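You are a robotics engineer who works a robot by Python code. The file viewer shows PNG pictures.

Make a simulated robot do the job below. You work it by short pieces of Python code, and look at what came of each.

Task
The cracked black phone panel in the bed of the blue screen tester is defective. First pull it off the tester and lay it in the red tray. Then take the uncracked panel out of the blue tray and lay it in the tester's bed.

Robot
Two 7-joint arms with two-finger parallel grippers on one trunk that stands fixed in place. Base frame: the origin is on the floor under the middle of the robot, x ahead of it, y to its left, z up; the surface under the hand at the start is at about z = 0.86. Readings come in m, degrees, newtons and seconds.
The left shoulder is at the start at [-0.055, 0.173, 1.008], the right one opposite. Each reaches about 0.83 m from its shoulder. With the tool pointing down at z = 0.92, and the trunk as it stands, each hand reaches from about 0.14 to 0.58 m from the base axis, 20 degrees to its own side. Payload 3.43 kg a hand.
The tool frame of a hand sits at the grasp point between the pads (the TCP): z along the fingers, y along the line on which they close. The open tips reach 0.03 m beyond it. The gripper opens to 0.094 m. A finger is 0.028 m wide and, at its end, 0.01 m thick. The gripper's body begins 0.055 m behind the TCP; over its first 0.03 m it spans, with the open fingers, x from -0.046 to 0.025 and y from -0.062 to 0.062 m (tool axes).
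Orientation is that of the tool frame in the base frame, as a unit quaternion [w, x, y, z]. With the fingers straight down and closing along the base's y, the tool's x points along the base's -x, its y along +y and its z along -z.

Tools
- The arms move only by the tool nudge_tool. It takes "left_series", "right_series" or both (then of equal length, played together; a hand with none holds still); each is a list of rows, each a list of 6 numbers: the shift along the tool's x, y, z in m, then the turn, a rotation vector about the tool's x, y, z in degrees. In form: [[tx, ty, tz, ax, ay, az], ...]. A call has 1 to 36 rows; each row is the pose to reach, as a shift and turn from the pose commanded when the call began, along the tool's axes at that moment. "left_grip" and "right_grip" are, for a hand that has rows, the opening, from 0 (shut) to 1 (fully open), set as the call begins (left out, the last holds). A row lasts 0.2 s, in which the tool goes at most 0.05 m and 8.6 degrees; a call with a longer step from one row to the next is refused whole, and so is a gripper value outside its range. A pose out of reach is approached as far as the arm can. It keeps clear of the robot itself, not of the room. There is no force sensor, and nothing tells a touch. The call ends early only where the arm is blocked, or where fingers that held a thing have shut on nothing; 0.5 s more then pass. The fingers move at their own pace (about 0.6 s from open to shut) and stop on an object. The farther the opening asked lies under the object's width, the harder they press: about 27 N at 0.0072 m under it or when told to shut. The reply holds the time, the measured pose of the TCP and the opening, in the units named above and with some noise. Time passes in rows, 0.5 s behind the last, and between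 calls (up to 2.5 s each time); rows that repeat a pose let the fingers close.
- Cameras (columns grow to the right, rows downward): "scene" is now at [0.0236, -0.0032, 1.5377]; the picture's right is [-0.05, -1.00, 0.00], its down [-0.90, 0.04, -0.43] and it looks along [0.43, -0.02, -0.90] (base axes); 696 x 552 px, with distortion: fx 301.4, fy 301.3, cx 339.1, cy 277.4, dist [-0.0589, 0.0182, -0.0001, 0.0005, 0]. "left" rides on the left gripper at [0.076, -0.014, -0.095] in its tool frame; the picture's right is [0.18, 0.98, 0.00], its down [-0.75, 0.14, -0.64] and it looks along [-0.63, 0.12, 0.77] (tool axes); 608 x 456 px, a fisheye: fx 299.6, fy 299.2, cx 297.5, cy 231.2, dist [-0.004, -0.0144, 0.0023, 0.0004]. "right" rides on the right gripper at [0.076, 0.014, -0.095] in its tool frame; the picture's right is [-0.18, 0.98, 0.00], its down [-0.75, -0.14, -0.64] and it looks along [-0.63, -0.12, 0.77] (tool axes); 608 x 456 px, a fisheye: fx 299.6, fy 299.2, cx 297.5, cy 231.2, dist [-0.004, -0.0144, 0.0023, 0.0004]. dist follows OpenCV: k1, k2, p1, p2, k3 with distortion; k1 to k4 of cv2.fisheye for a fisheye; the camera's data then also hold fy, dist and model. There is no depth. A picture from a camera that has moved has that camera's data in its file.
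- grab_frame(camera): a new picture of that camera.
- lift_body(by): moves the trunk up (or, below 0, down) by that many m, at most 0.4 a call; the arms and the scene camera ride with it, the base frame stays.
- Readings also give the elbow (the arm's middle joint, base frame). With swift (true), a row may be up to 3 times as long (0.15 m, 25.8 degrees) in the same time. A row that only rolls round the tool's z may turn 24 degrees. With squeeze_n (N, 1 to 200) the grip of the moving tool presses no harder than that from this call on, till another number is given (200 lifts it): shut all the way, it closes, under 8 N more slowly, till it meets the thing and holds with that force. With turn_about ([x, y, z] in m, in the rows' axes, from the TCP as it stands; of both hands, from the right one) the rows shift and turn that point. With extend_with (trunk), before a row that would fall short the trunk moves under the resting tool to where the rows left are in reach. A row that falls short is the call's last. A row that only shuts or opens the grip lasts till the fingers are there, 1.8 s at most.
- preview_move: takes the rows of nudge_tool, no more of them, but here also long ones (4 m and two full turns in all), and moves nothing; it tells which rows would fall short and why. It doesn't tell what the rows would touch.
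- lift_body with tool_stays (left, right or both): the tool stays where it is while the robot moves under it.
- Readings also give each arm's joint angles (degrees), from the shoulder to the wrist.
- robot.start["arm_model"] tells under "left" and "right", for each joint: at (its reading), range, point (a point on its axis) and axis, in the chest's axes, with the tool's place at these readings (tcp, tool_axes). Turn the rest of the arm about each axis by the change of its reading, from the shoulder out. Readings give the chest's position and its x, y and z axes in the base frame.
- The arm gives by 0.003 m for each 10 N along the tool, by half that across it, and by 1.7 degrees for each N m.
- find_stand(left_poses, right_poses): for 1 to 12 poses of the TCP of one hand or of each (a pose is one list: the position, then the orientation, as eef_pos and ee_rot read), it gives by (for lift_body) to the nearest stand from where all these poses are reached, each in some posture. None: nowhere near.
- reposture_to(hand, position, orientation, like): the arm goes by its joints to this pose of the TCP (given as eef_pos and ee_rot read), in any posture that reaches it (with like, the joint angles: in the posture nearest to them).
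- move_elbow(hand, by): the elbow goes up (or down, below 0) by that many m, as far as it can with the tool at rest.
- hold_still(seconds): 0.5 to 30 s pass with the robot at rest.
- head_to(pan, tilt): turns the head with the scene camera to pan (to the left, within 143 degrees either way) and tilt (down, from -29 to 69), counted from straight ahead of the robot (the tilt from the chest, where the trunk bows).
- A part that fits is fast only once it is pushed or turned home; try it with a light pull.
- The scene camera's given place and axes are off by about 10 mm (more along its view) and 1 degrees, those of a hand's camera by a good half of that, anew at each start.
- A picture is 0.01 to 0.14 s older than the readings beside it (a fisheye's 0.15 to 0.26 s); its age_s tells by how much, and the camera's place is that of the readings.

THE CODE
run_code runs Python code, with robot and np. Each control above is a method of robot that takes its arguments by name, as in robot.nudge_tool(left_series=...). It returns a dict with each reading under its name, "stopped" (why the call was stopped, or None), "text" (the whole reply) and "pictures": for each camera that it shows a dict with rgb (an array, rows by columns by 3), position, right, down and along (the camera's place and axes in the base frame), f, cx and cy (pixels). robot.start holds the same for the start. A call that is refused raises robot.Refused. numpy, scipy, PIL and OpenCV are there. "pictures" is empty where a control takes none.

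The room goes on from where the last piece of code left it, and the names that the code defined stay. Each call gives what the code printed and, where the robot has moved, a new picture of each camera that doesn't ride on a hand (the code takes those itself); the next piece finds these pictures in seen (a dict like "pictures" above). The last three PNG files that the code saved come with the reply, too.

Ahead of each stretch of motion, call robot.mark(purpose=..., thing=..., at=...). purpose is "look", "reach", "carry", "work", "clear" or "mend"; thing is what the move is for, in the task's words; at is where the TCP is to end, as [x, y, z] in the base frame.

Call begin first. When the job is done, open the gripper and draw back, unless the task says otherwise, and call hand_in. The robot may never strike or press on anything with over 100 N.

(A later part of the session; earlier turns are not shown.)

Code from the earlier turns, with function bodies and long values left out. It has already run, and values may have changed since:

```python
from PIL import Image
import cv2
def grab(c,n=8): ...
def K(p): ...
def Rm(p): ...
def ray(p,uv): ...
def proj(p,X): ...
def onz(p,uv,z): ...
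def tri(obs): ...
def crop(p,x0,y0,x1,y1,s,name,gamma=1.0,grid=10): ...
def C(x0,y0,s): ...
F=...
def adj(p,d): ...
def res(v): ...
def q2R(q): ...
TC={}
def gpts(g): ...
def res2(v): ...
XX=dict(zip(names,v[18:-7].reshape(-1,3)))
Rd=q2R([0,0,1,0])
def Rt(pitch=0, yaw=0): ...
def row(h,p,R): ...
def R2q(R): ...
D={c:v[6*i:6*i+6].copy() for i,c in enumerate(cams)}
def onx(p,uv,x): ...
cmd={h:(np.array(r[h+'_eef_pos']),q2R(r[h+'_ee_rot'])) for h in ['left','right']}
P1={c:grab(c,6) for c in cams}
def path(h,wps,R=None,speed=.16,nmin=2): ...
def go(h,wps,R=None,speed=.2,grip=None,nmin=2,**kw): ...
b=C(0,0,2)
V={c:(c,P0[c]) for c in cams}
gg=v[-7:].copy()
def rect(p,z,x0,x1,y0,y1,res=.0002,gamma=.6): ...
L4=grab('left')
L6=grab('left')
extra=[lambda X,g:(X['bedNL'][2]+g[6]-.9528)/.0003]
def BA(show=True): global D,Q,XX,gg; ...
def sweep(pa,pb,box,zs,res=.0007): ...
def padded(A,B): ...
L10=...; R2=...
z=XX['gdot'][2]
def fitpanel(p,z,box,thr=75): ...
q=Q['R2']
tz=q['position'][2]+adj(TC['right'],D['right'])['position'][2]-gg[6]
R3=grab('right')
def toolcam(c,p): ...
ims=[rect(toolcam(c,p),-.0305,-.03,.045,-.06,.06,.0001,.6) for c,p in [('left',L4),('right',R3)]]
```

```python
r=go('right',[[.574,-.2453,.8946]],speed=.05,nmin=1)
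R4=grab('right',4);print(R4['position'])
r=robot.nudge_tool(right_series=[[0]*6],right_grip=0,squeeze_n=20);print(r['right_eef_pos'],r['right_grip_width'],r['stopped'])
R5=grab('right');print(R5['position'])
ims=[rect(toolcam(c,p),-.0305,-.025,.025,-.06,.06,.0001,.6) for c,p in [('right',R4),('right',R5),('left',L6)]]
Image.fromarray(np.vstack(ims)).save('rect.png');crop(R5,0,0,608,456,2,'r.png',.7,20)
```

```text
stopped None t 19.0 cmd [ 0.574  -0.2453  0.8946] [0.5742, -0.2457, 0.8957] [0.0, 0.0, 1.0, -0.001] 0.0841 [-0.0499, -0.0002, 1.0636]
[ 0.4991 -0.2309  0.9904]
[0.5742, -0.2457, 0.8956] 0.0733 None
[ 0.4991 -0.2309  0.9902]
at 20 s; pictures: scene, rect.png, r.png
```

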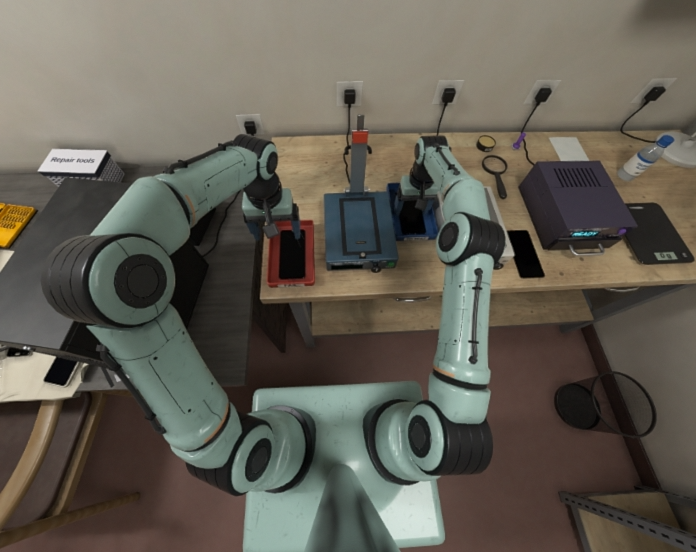

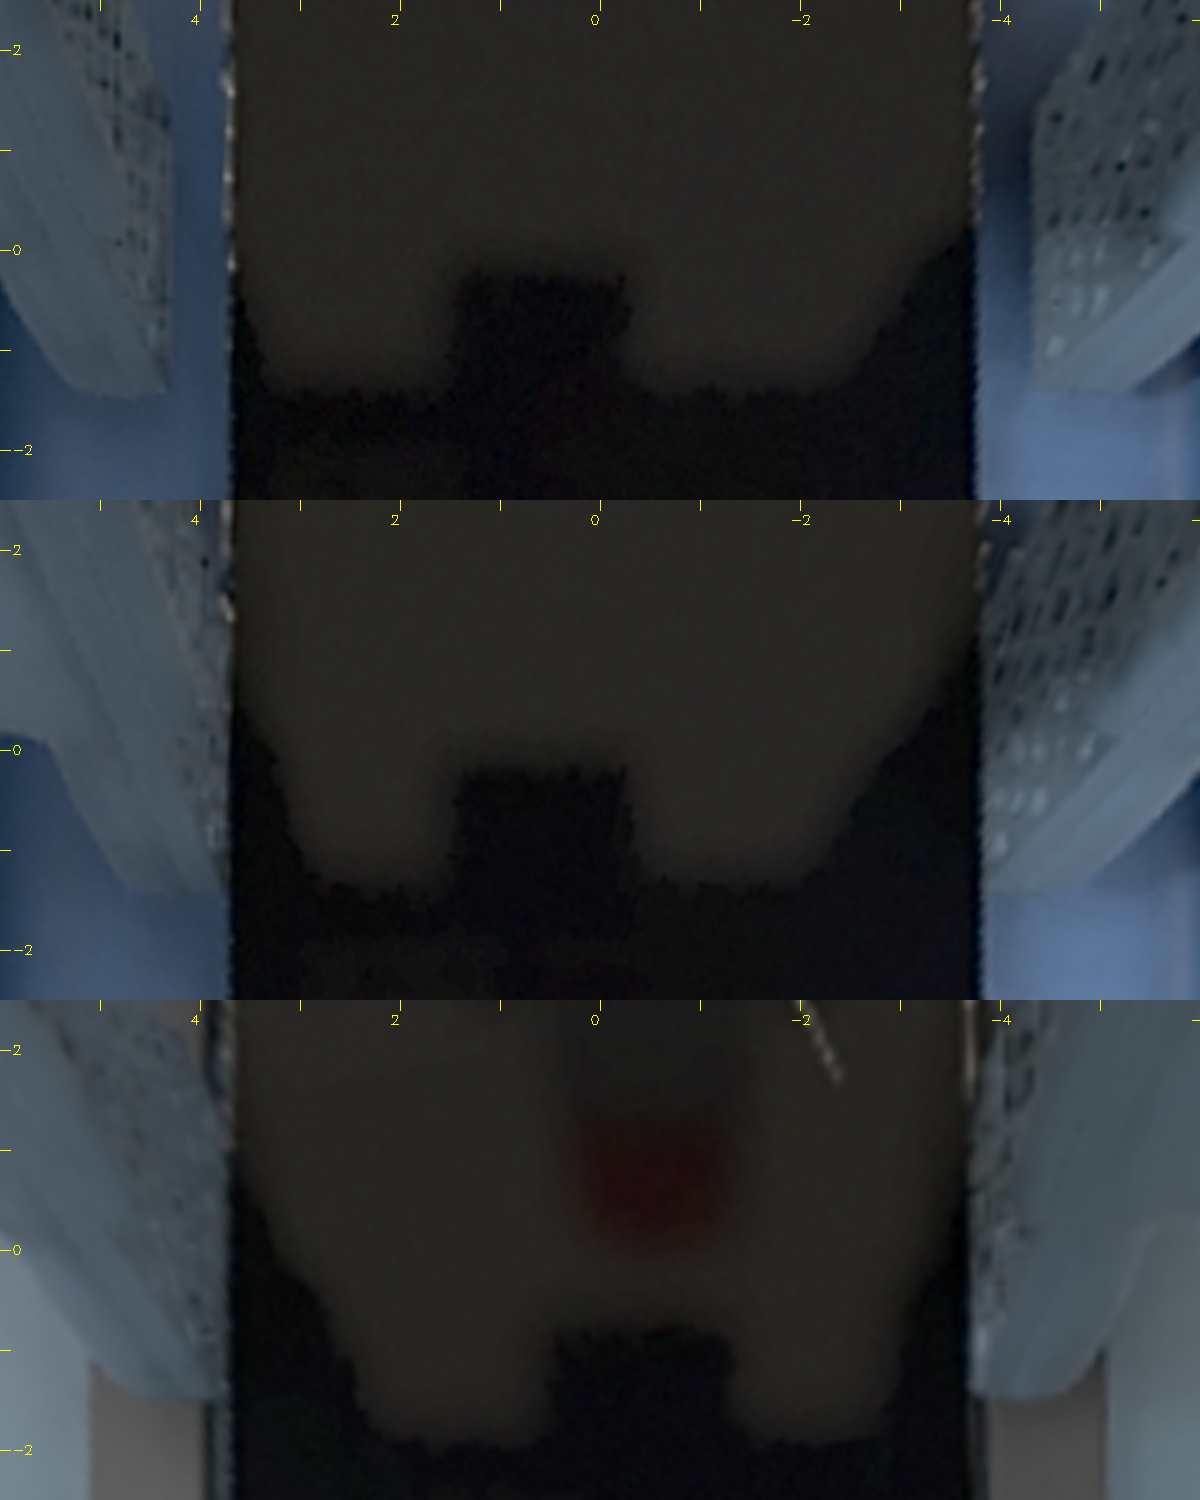

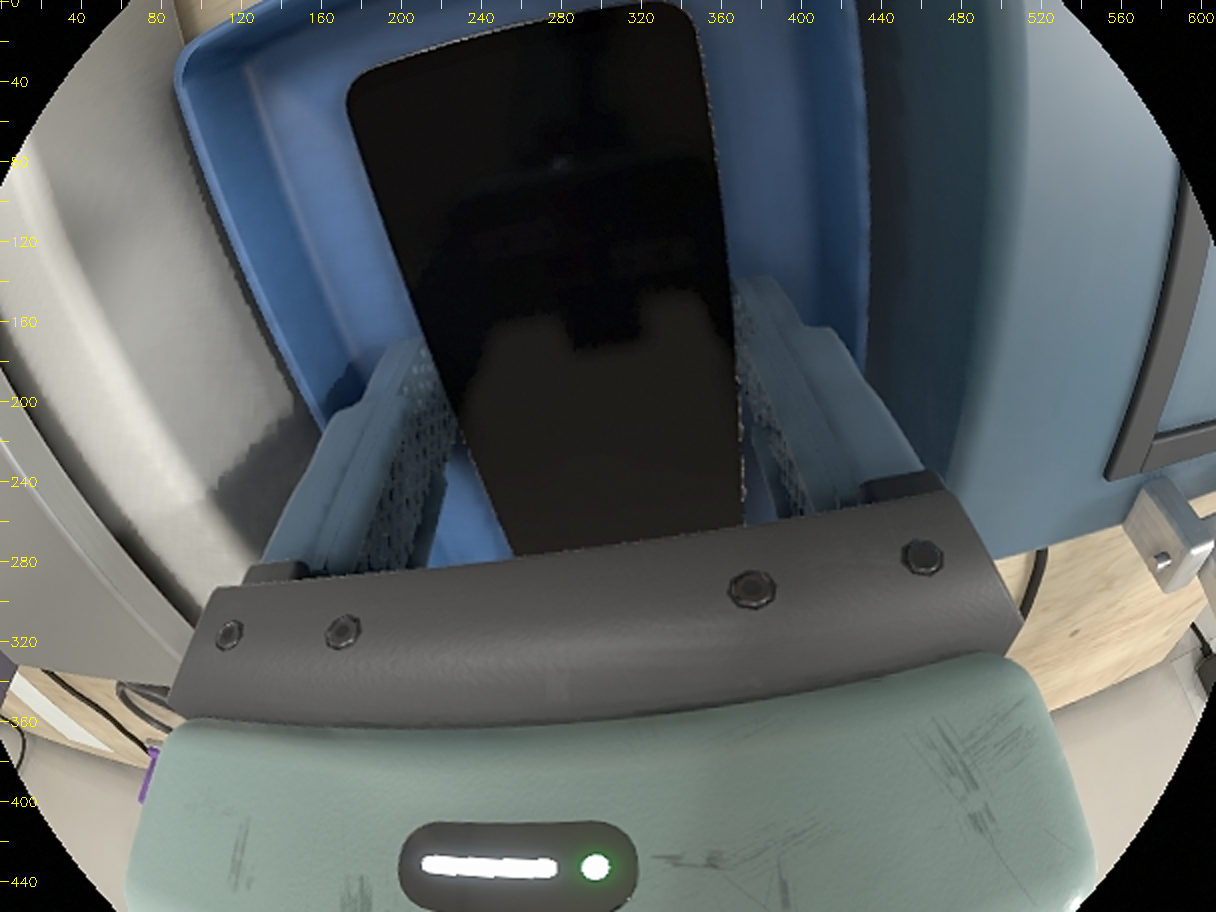

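```python
print('lever pad',tri([(Q['scene'],(361,118)),(Q['L10'],(50,396))]))
robot.mark(purpose='carry',thing='uncracked panel',at=[.4945,-.0803,.953])
r=go('right',[[.573,-.2453,.935],[.53,-.238,.98],[.497,-.185,.99],[.4945,-.10,.985],[.4945,-.0803,.965]],speed=.14)
```

```text
lever pad (array([ 0.62237356, -0.07941092,  1.10127036]), [array([-0.2, -0.3]), array([-0.4, -0.6])])
stopped None t 23.7 cmd [ 0.4945 -0.0803  0.965 ] [0.4963, -0.0794, 0.9648] [0.0, 0.0, 1.0, -0.001] 0.0733 [-0.0499, -0.0002, 1.0636]
at 24 s; pictures: scene
```

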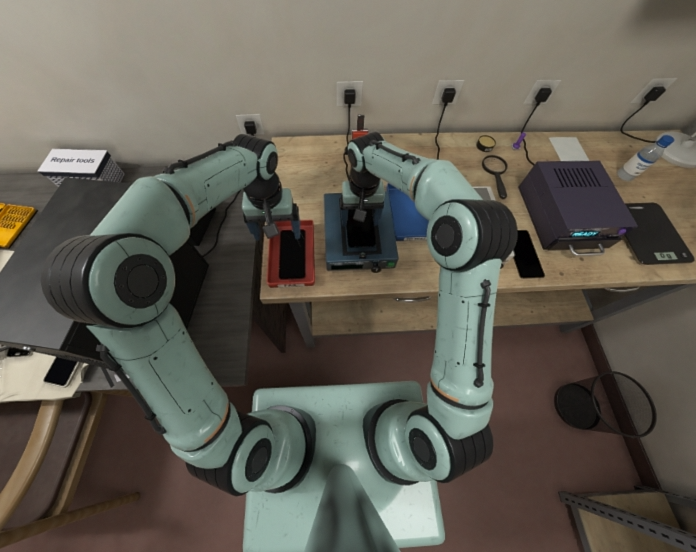

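```python
R6=grab('right');L11=grab('left');print(R6['position'],R6['along'],R6['age_s'])
crop(R6,0,0,608,456,2,'r.png',.7,20);crop(L11,0,70,180,290,5,'l.png',.7)
```

```text
[ 0.4189 -0.0645  1.0596] [ 0.6309 -0.1186 -0.7667] 0.182
at 24 s; pictures: r.png, l.png
```

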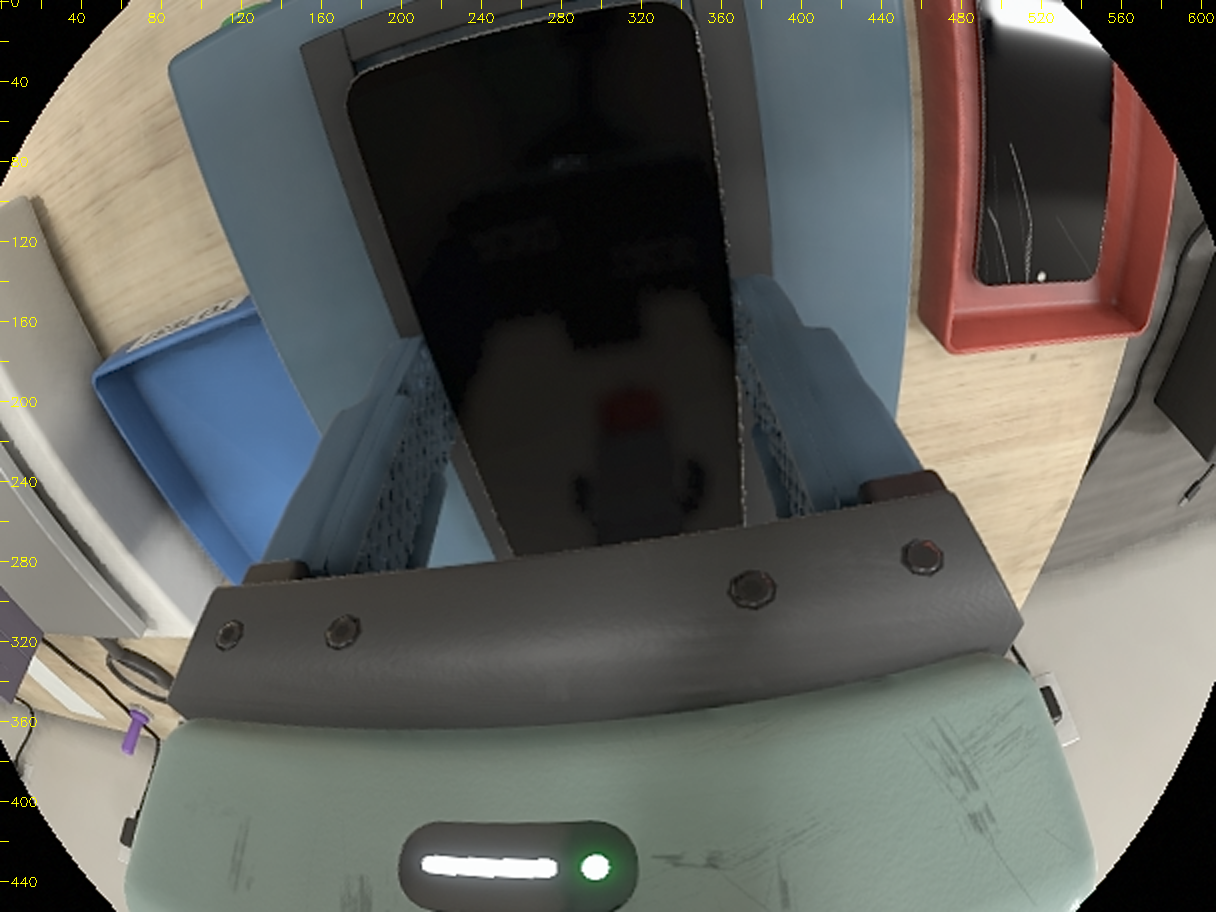

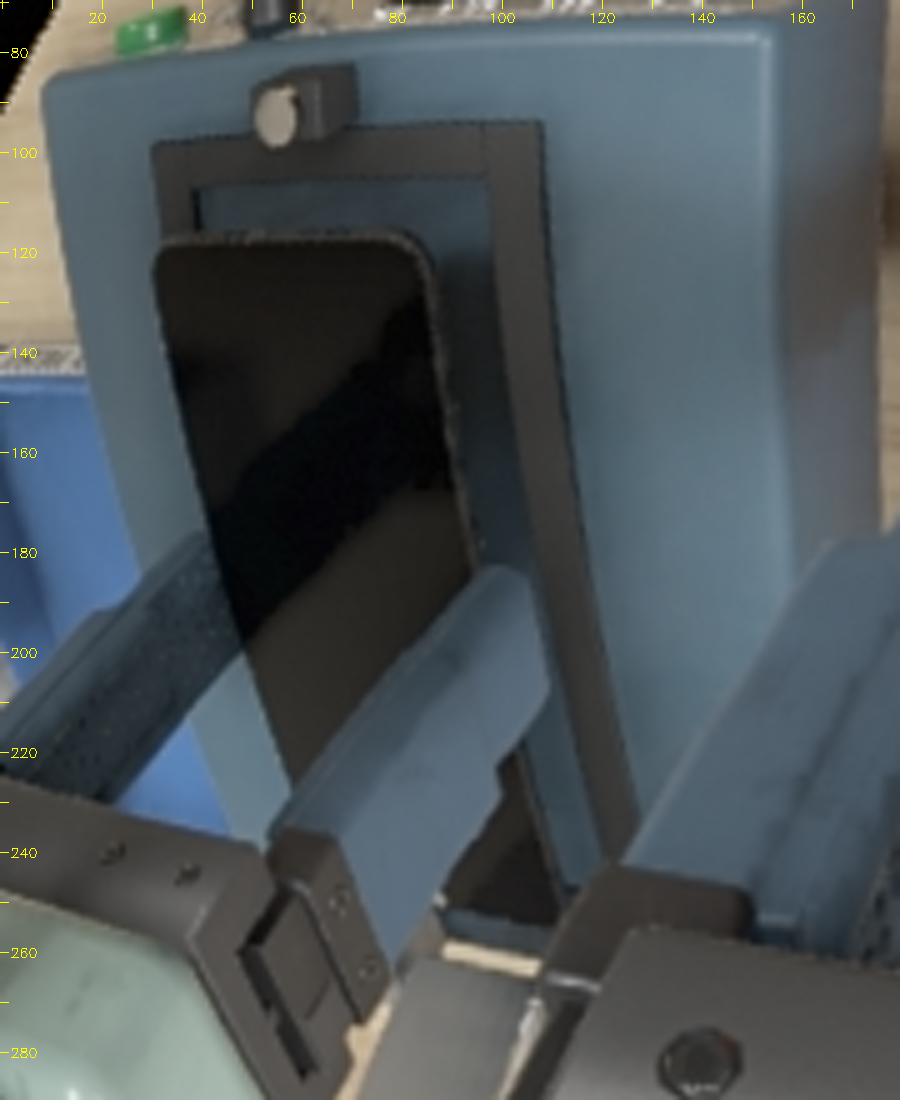

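```python
q=adj(R6,D['right'])
zp=.9648-.0305+.0035
A=rect(q,.922,.395,.575,-.14,-.02,.0002,.55);B=rect(q,zp,.395,.575,-.14,-.02,.0002,.55)
Image.fromarray(np.hstack([A,B])).save('rect.png')
print([onz(q,b(*u),.922).round(4) for u in [(300,47),(351,62)]])
```

```text
[array([ 0.4017, -0.1283,  0.922 ]), array([ 0.4107, -0.117 ,  0.922 ])]
at 24 s; pictures: rect.png
```

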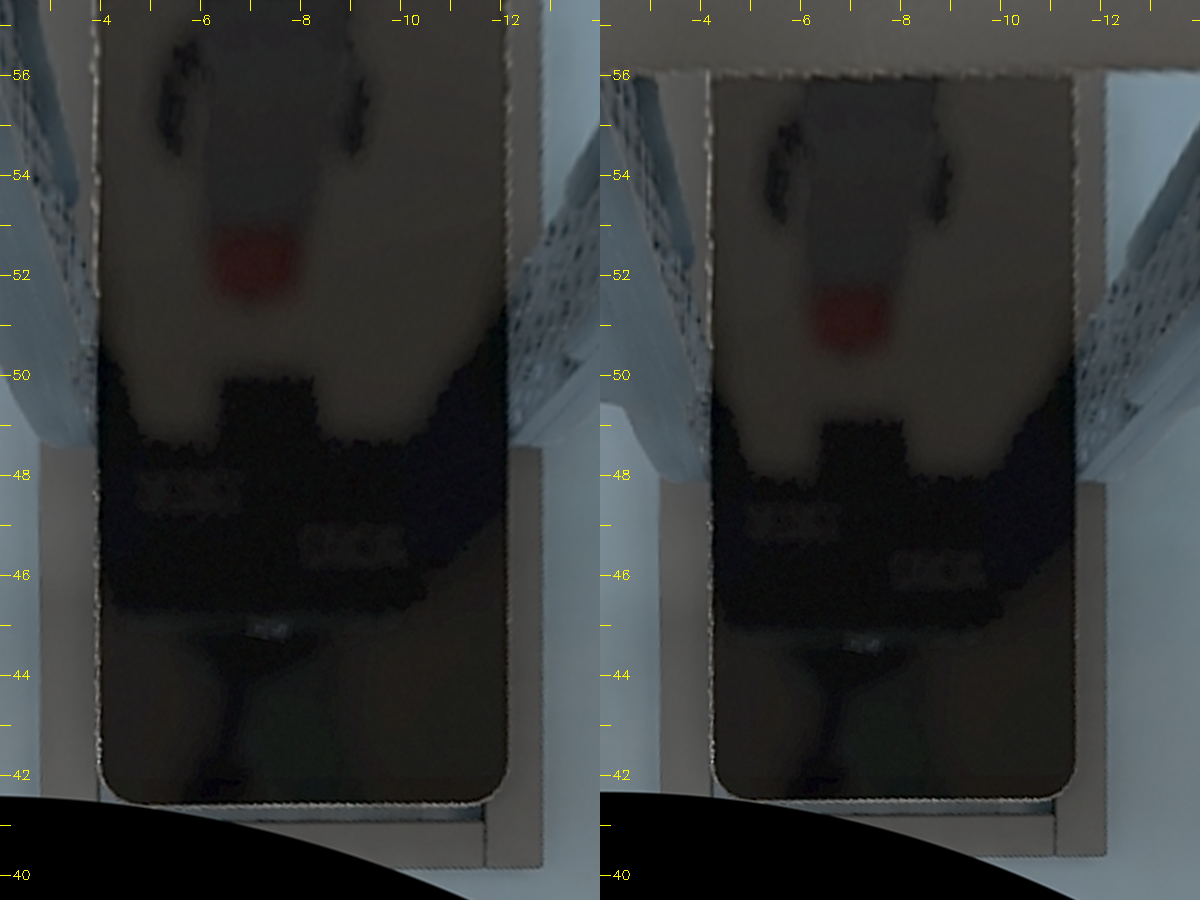

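```python
r=go('right',[[.4948,-.0800,.9520]],speed=.03)
```

```text
stopped None t 24.9 cmd [ 0.4948 -0.08    0.952 ] [0.495, -0.0802, 0.953] [0.0, 0.0, 1.0, -0.001] 0.0733 [-0.0499, -0.0002, 1.0636]
at 25 s; pictures: scene
```

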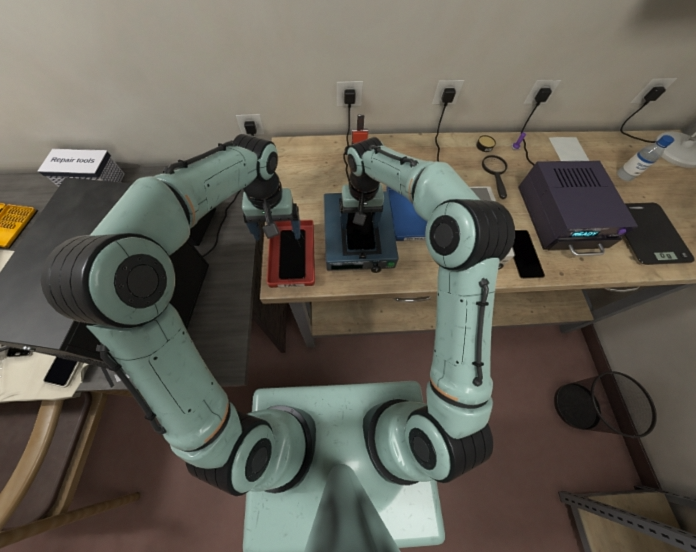

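```python
R7=grab('right');L12=grab('left');print(R7['position'],R7['along'])
crop(R7,0,0,608,456,2,'r.png',.7,20);crop(L12,0,70,180,290,5,'l.png',.7)
```

```text
[ 0.4191 -0.0639  1.0469] [ 0.6314 -0.1188 -0.7663]
at 25 s; pictures: r.png, l.png
```

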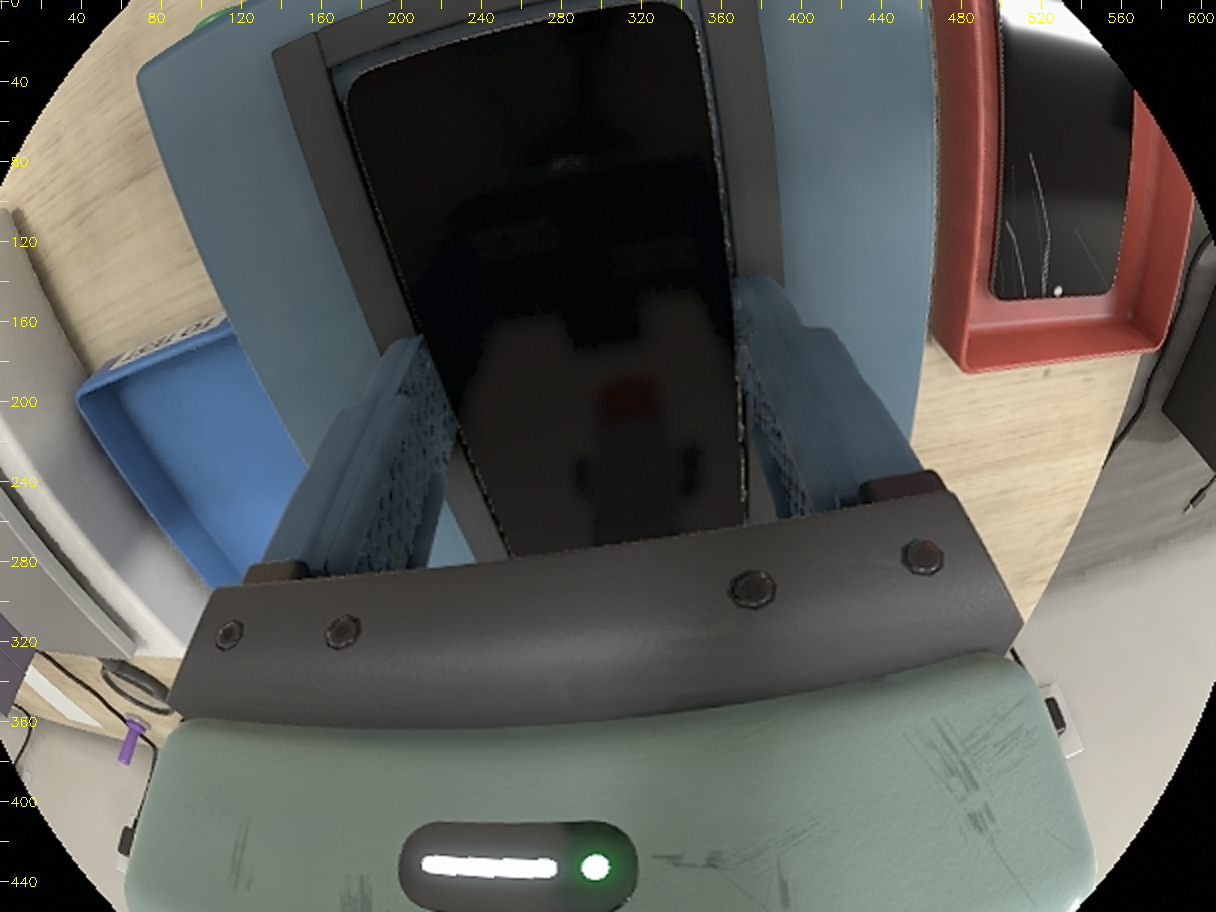

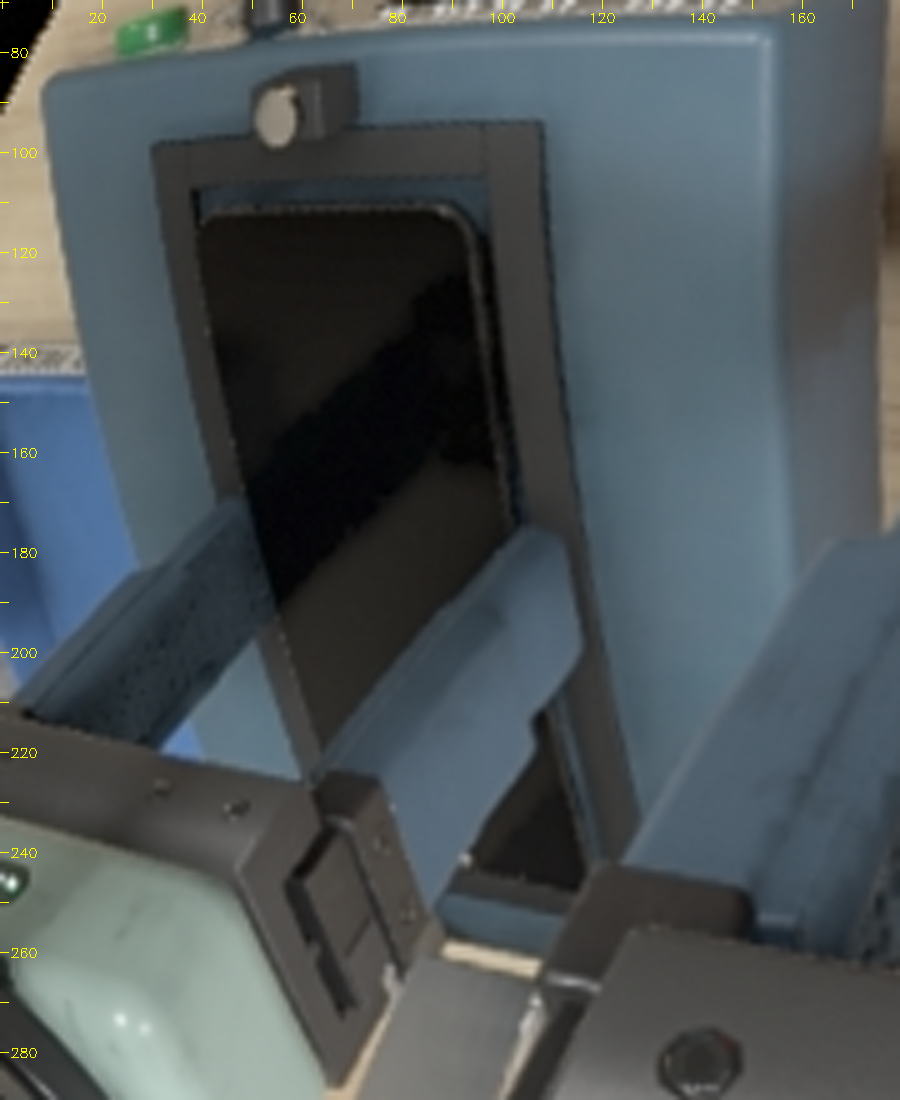

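```python
robot.mark(purpose='clear',thing='uncracked panel',at=[.44,-.13,1.06])
p_=np.array([.4948,-.08,.953])
r=robot.nudge_tool(right_series=[row('right',p_,Rd)],right_grip=1.0);cmd['right']=(p_,Rd.copy());print(r['right_grip_width'],r['stopped'])
if r['right_grip_width']>.085:
    r=go('right',[[.493,-.081,.99],[.44,-.13,1.06]],speed=.18)
```

```text
0.0938 None
stopped None t 27.4 cmd [ 0.44 -0.13  1.06] [0.4394, -0.1291, 1.0586] [0.0, 0.0, 1.0, 0.0] 0.0938 [-0.05, -0.0002, 1.0636]
at 27 s; pictures: scene
```

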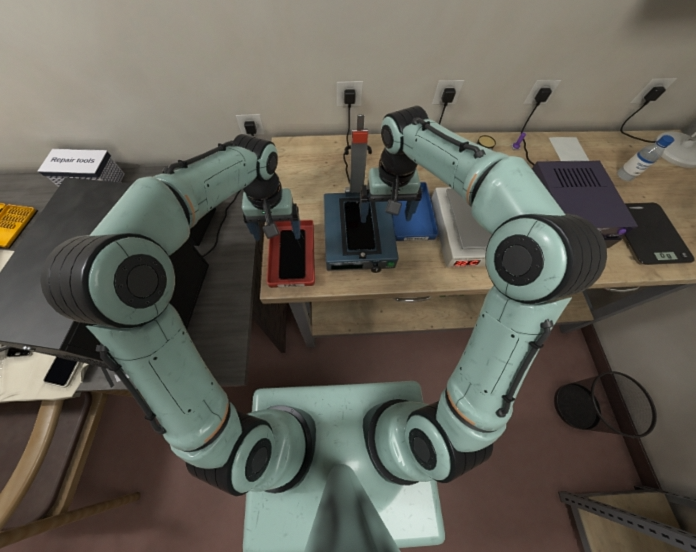

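```python
R9=grab('right');L13=grab('left');S9=grab('scene')
crop(R9,0,0,608,456,2,'r.png',.7,20)
Image.fromarray(np.hstack([rect(p,.925,.39,.60,-.14,-.02,.00025) for p in [adj(R9,D['right']),adj(L13,D['left']),Q['L2']]])).save('rect.png')
Image.fromarray(np.vstack([cv2.resize(p['rgb'][105:305,245:560].astype(np.uint8),None,fx=3.5,fy=3.5,interpolation=cv2.INTER_CUBIC) for p in [P1['scene'],S9]])).save('s.png')
```

```text
at 27 s; pictures: r.png, rect.png, s.png
```

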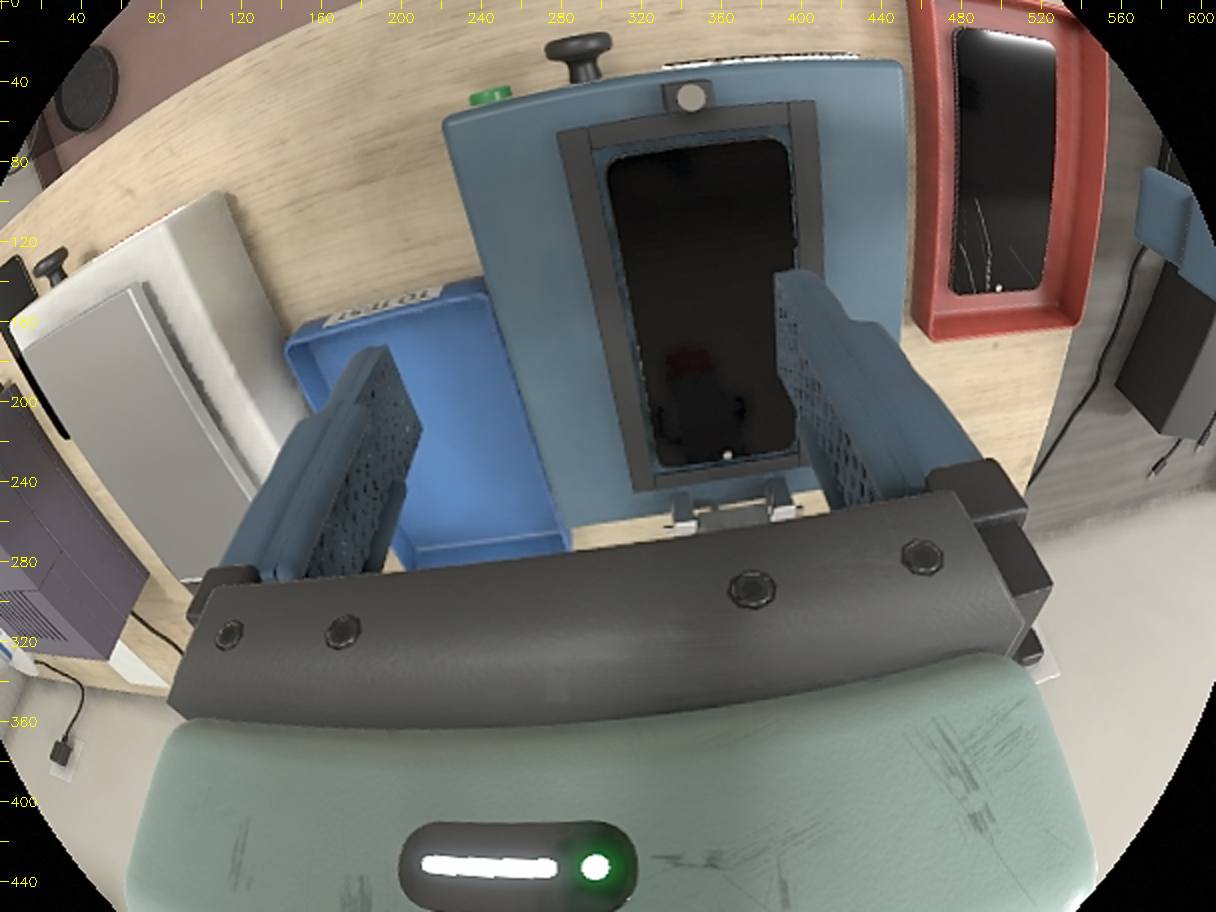

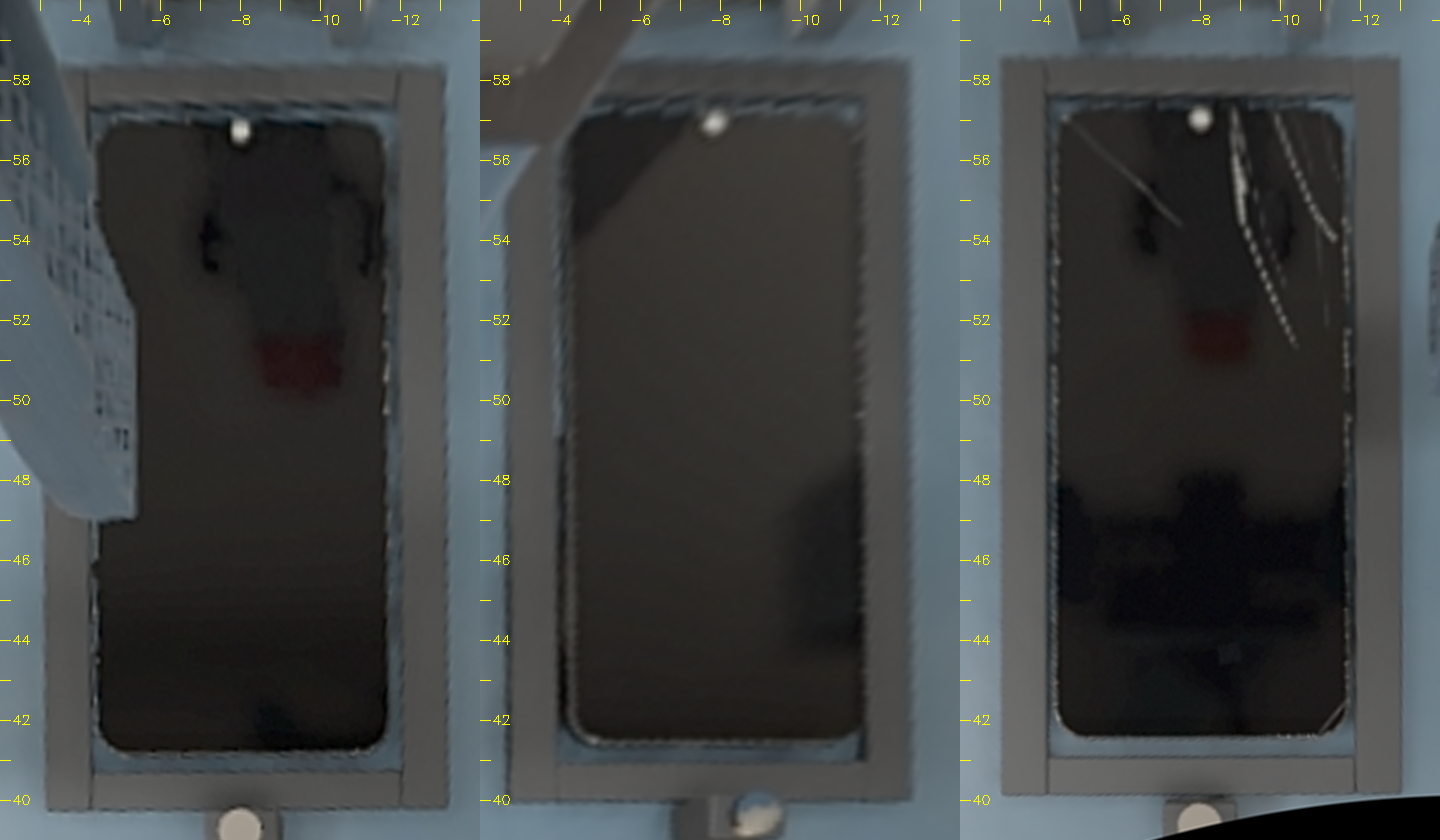

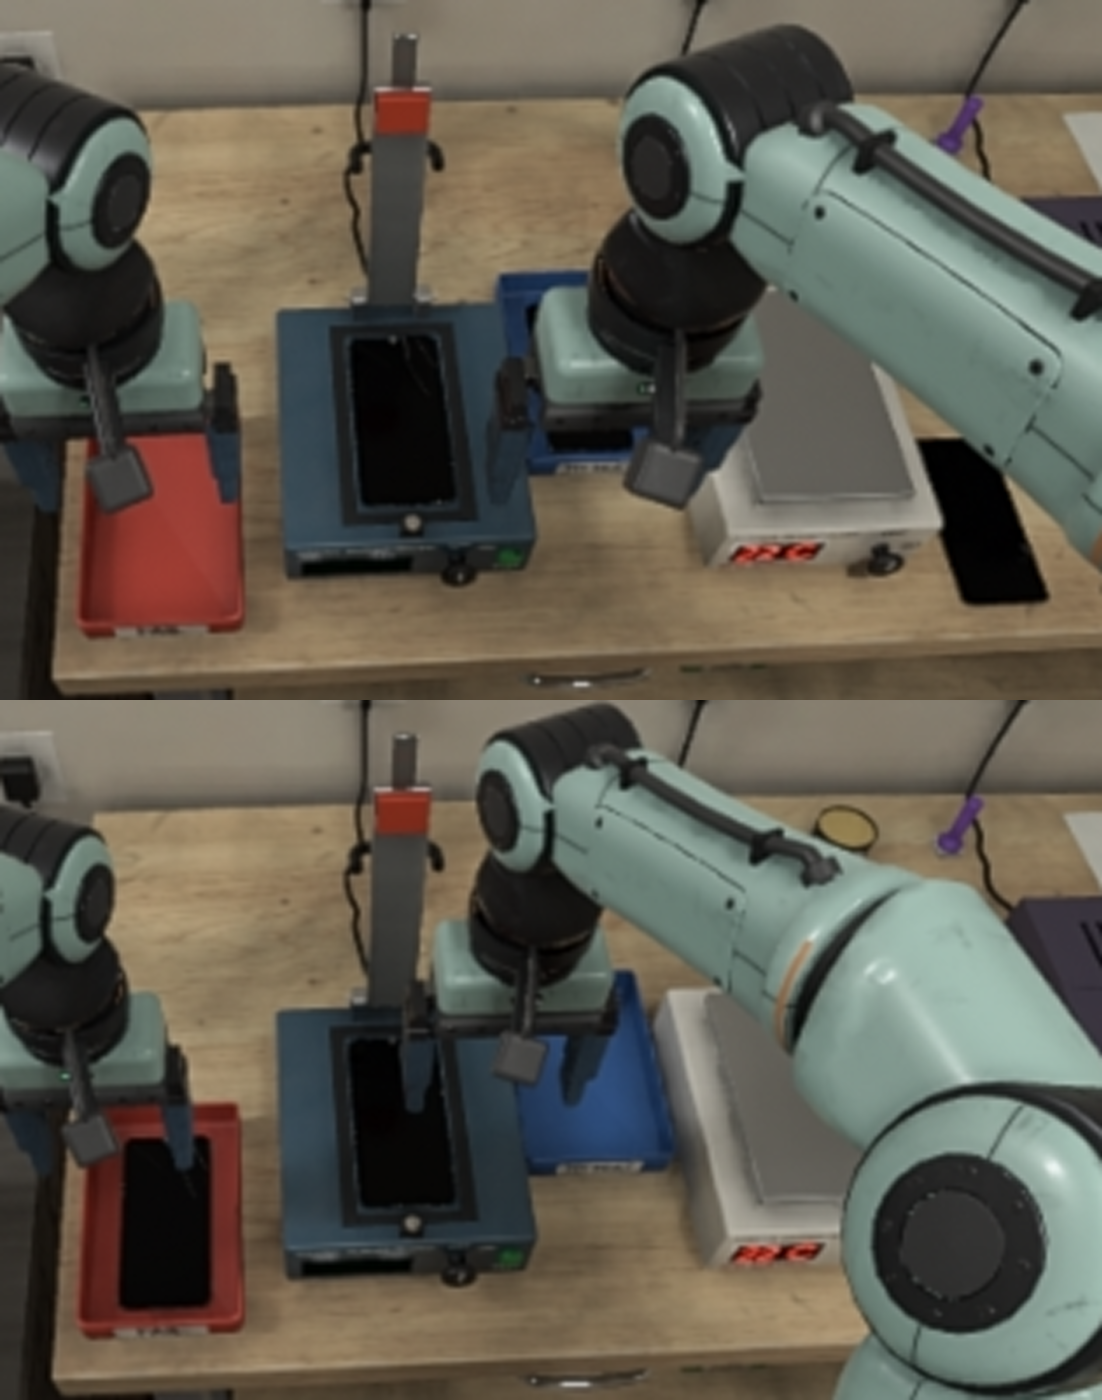

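Request:
hand_in()

```text
Handed in.
```

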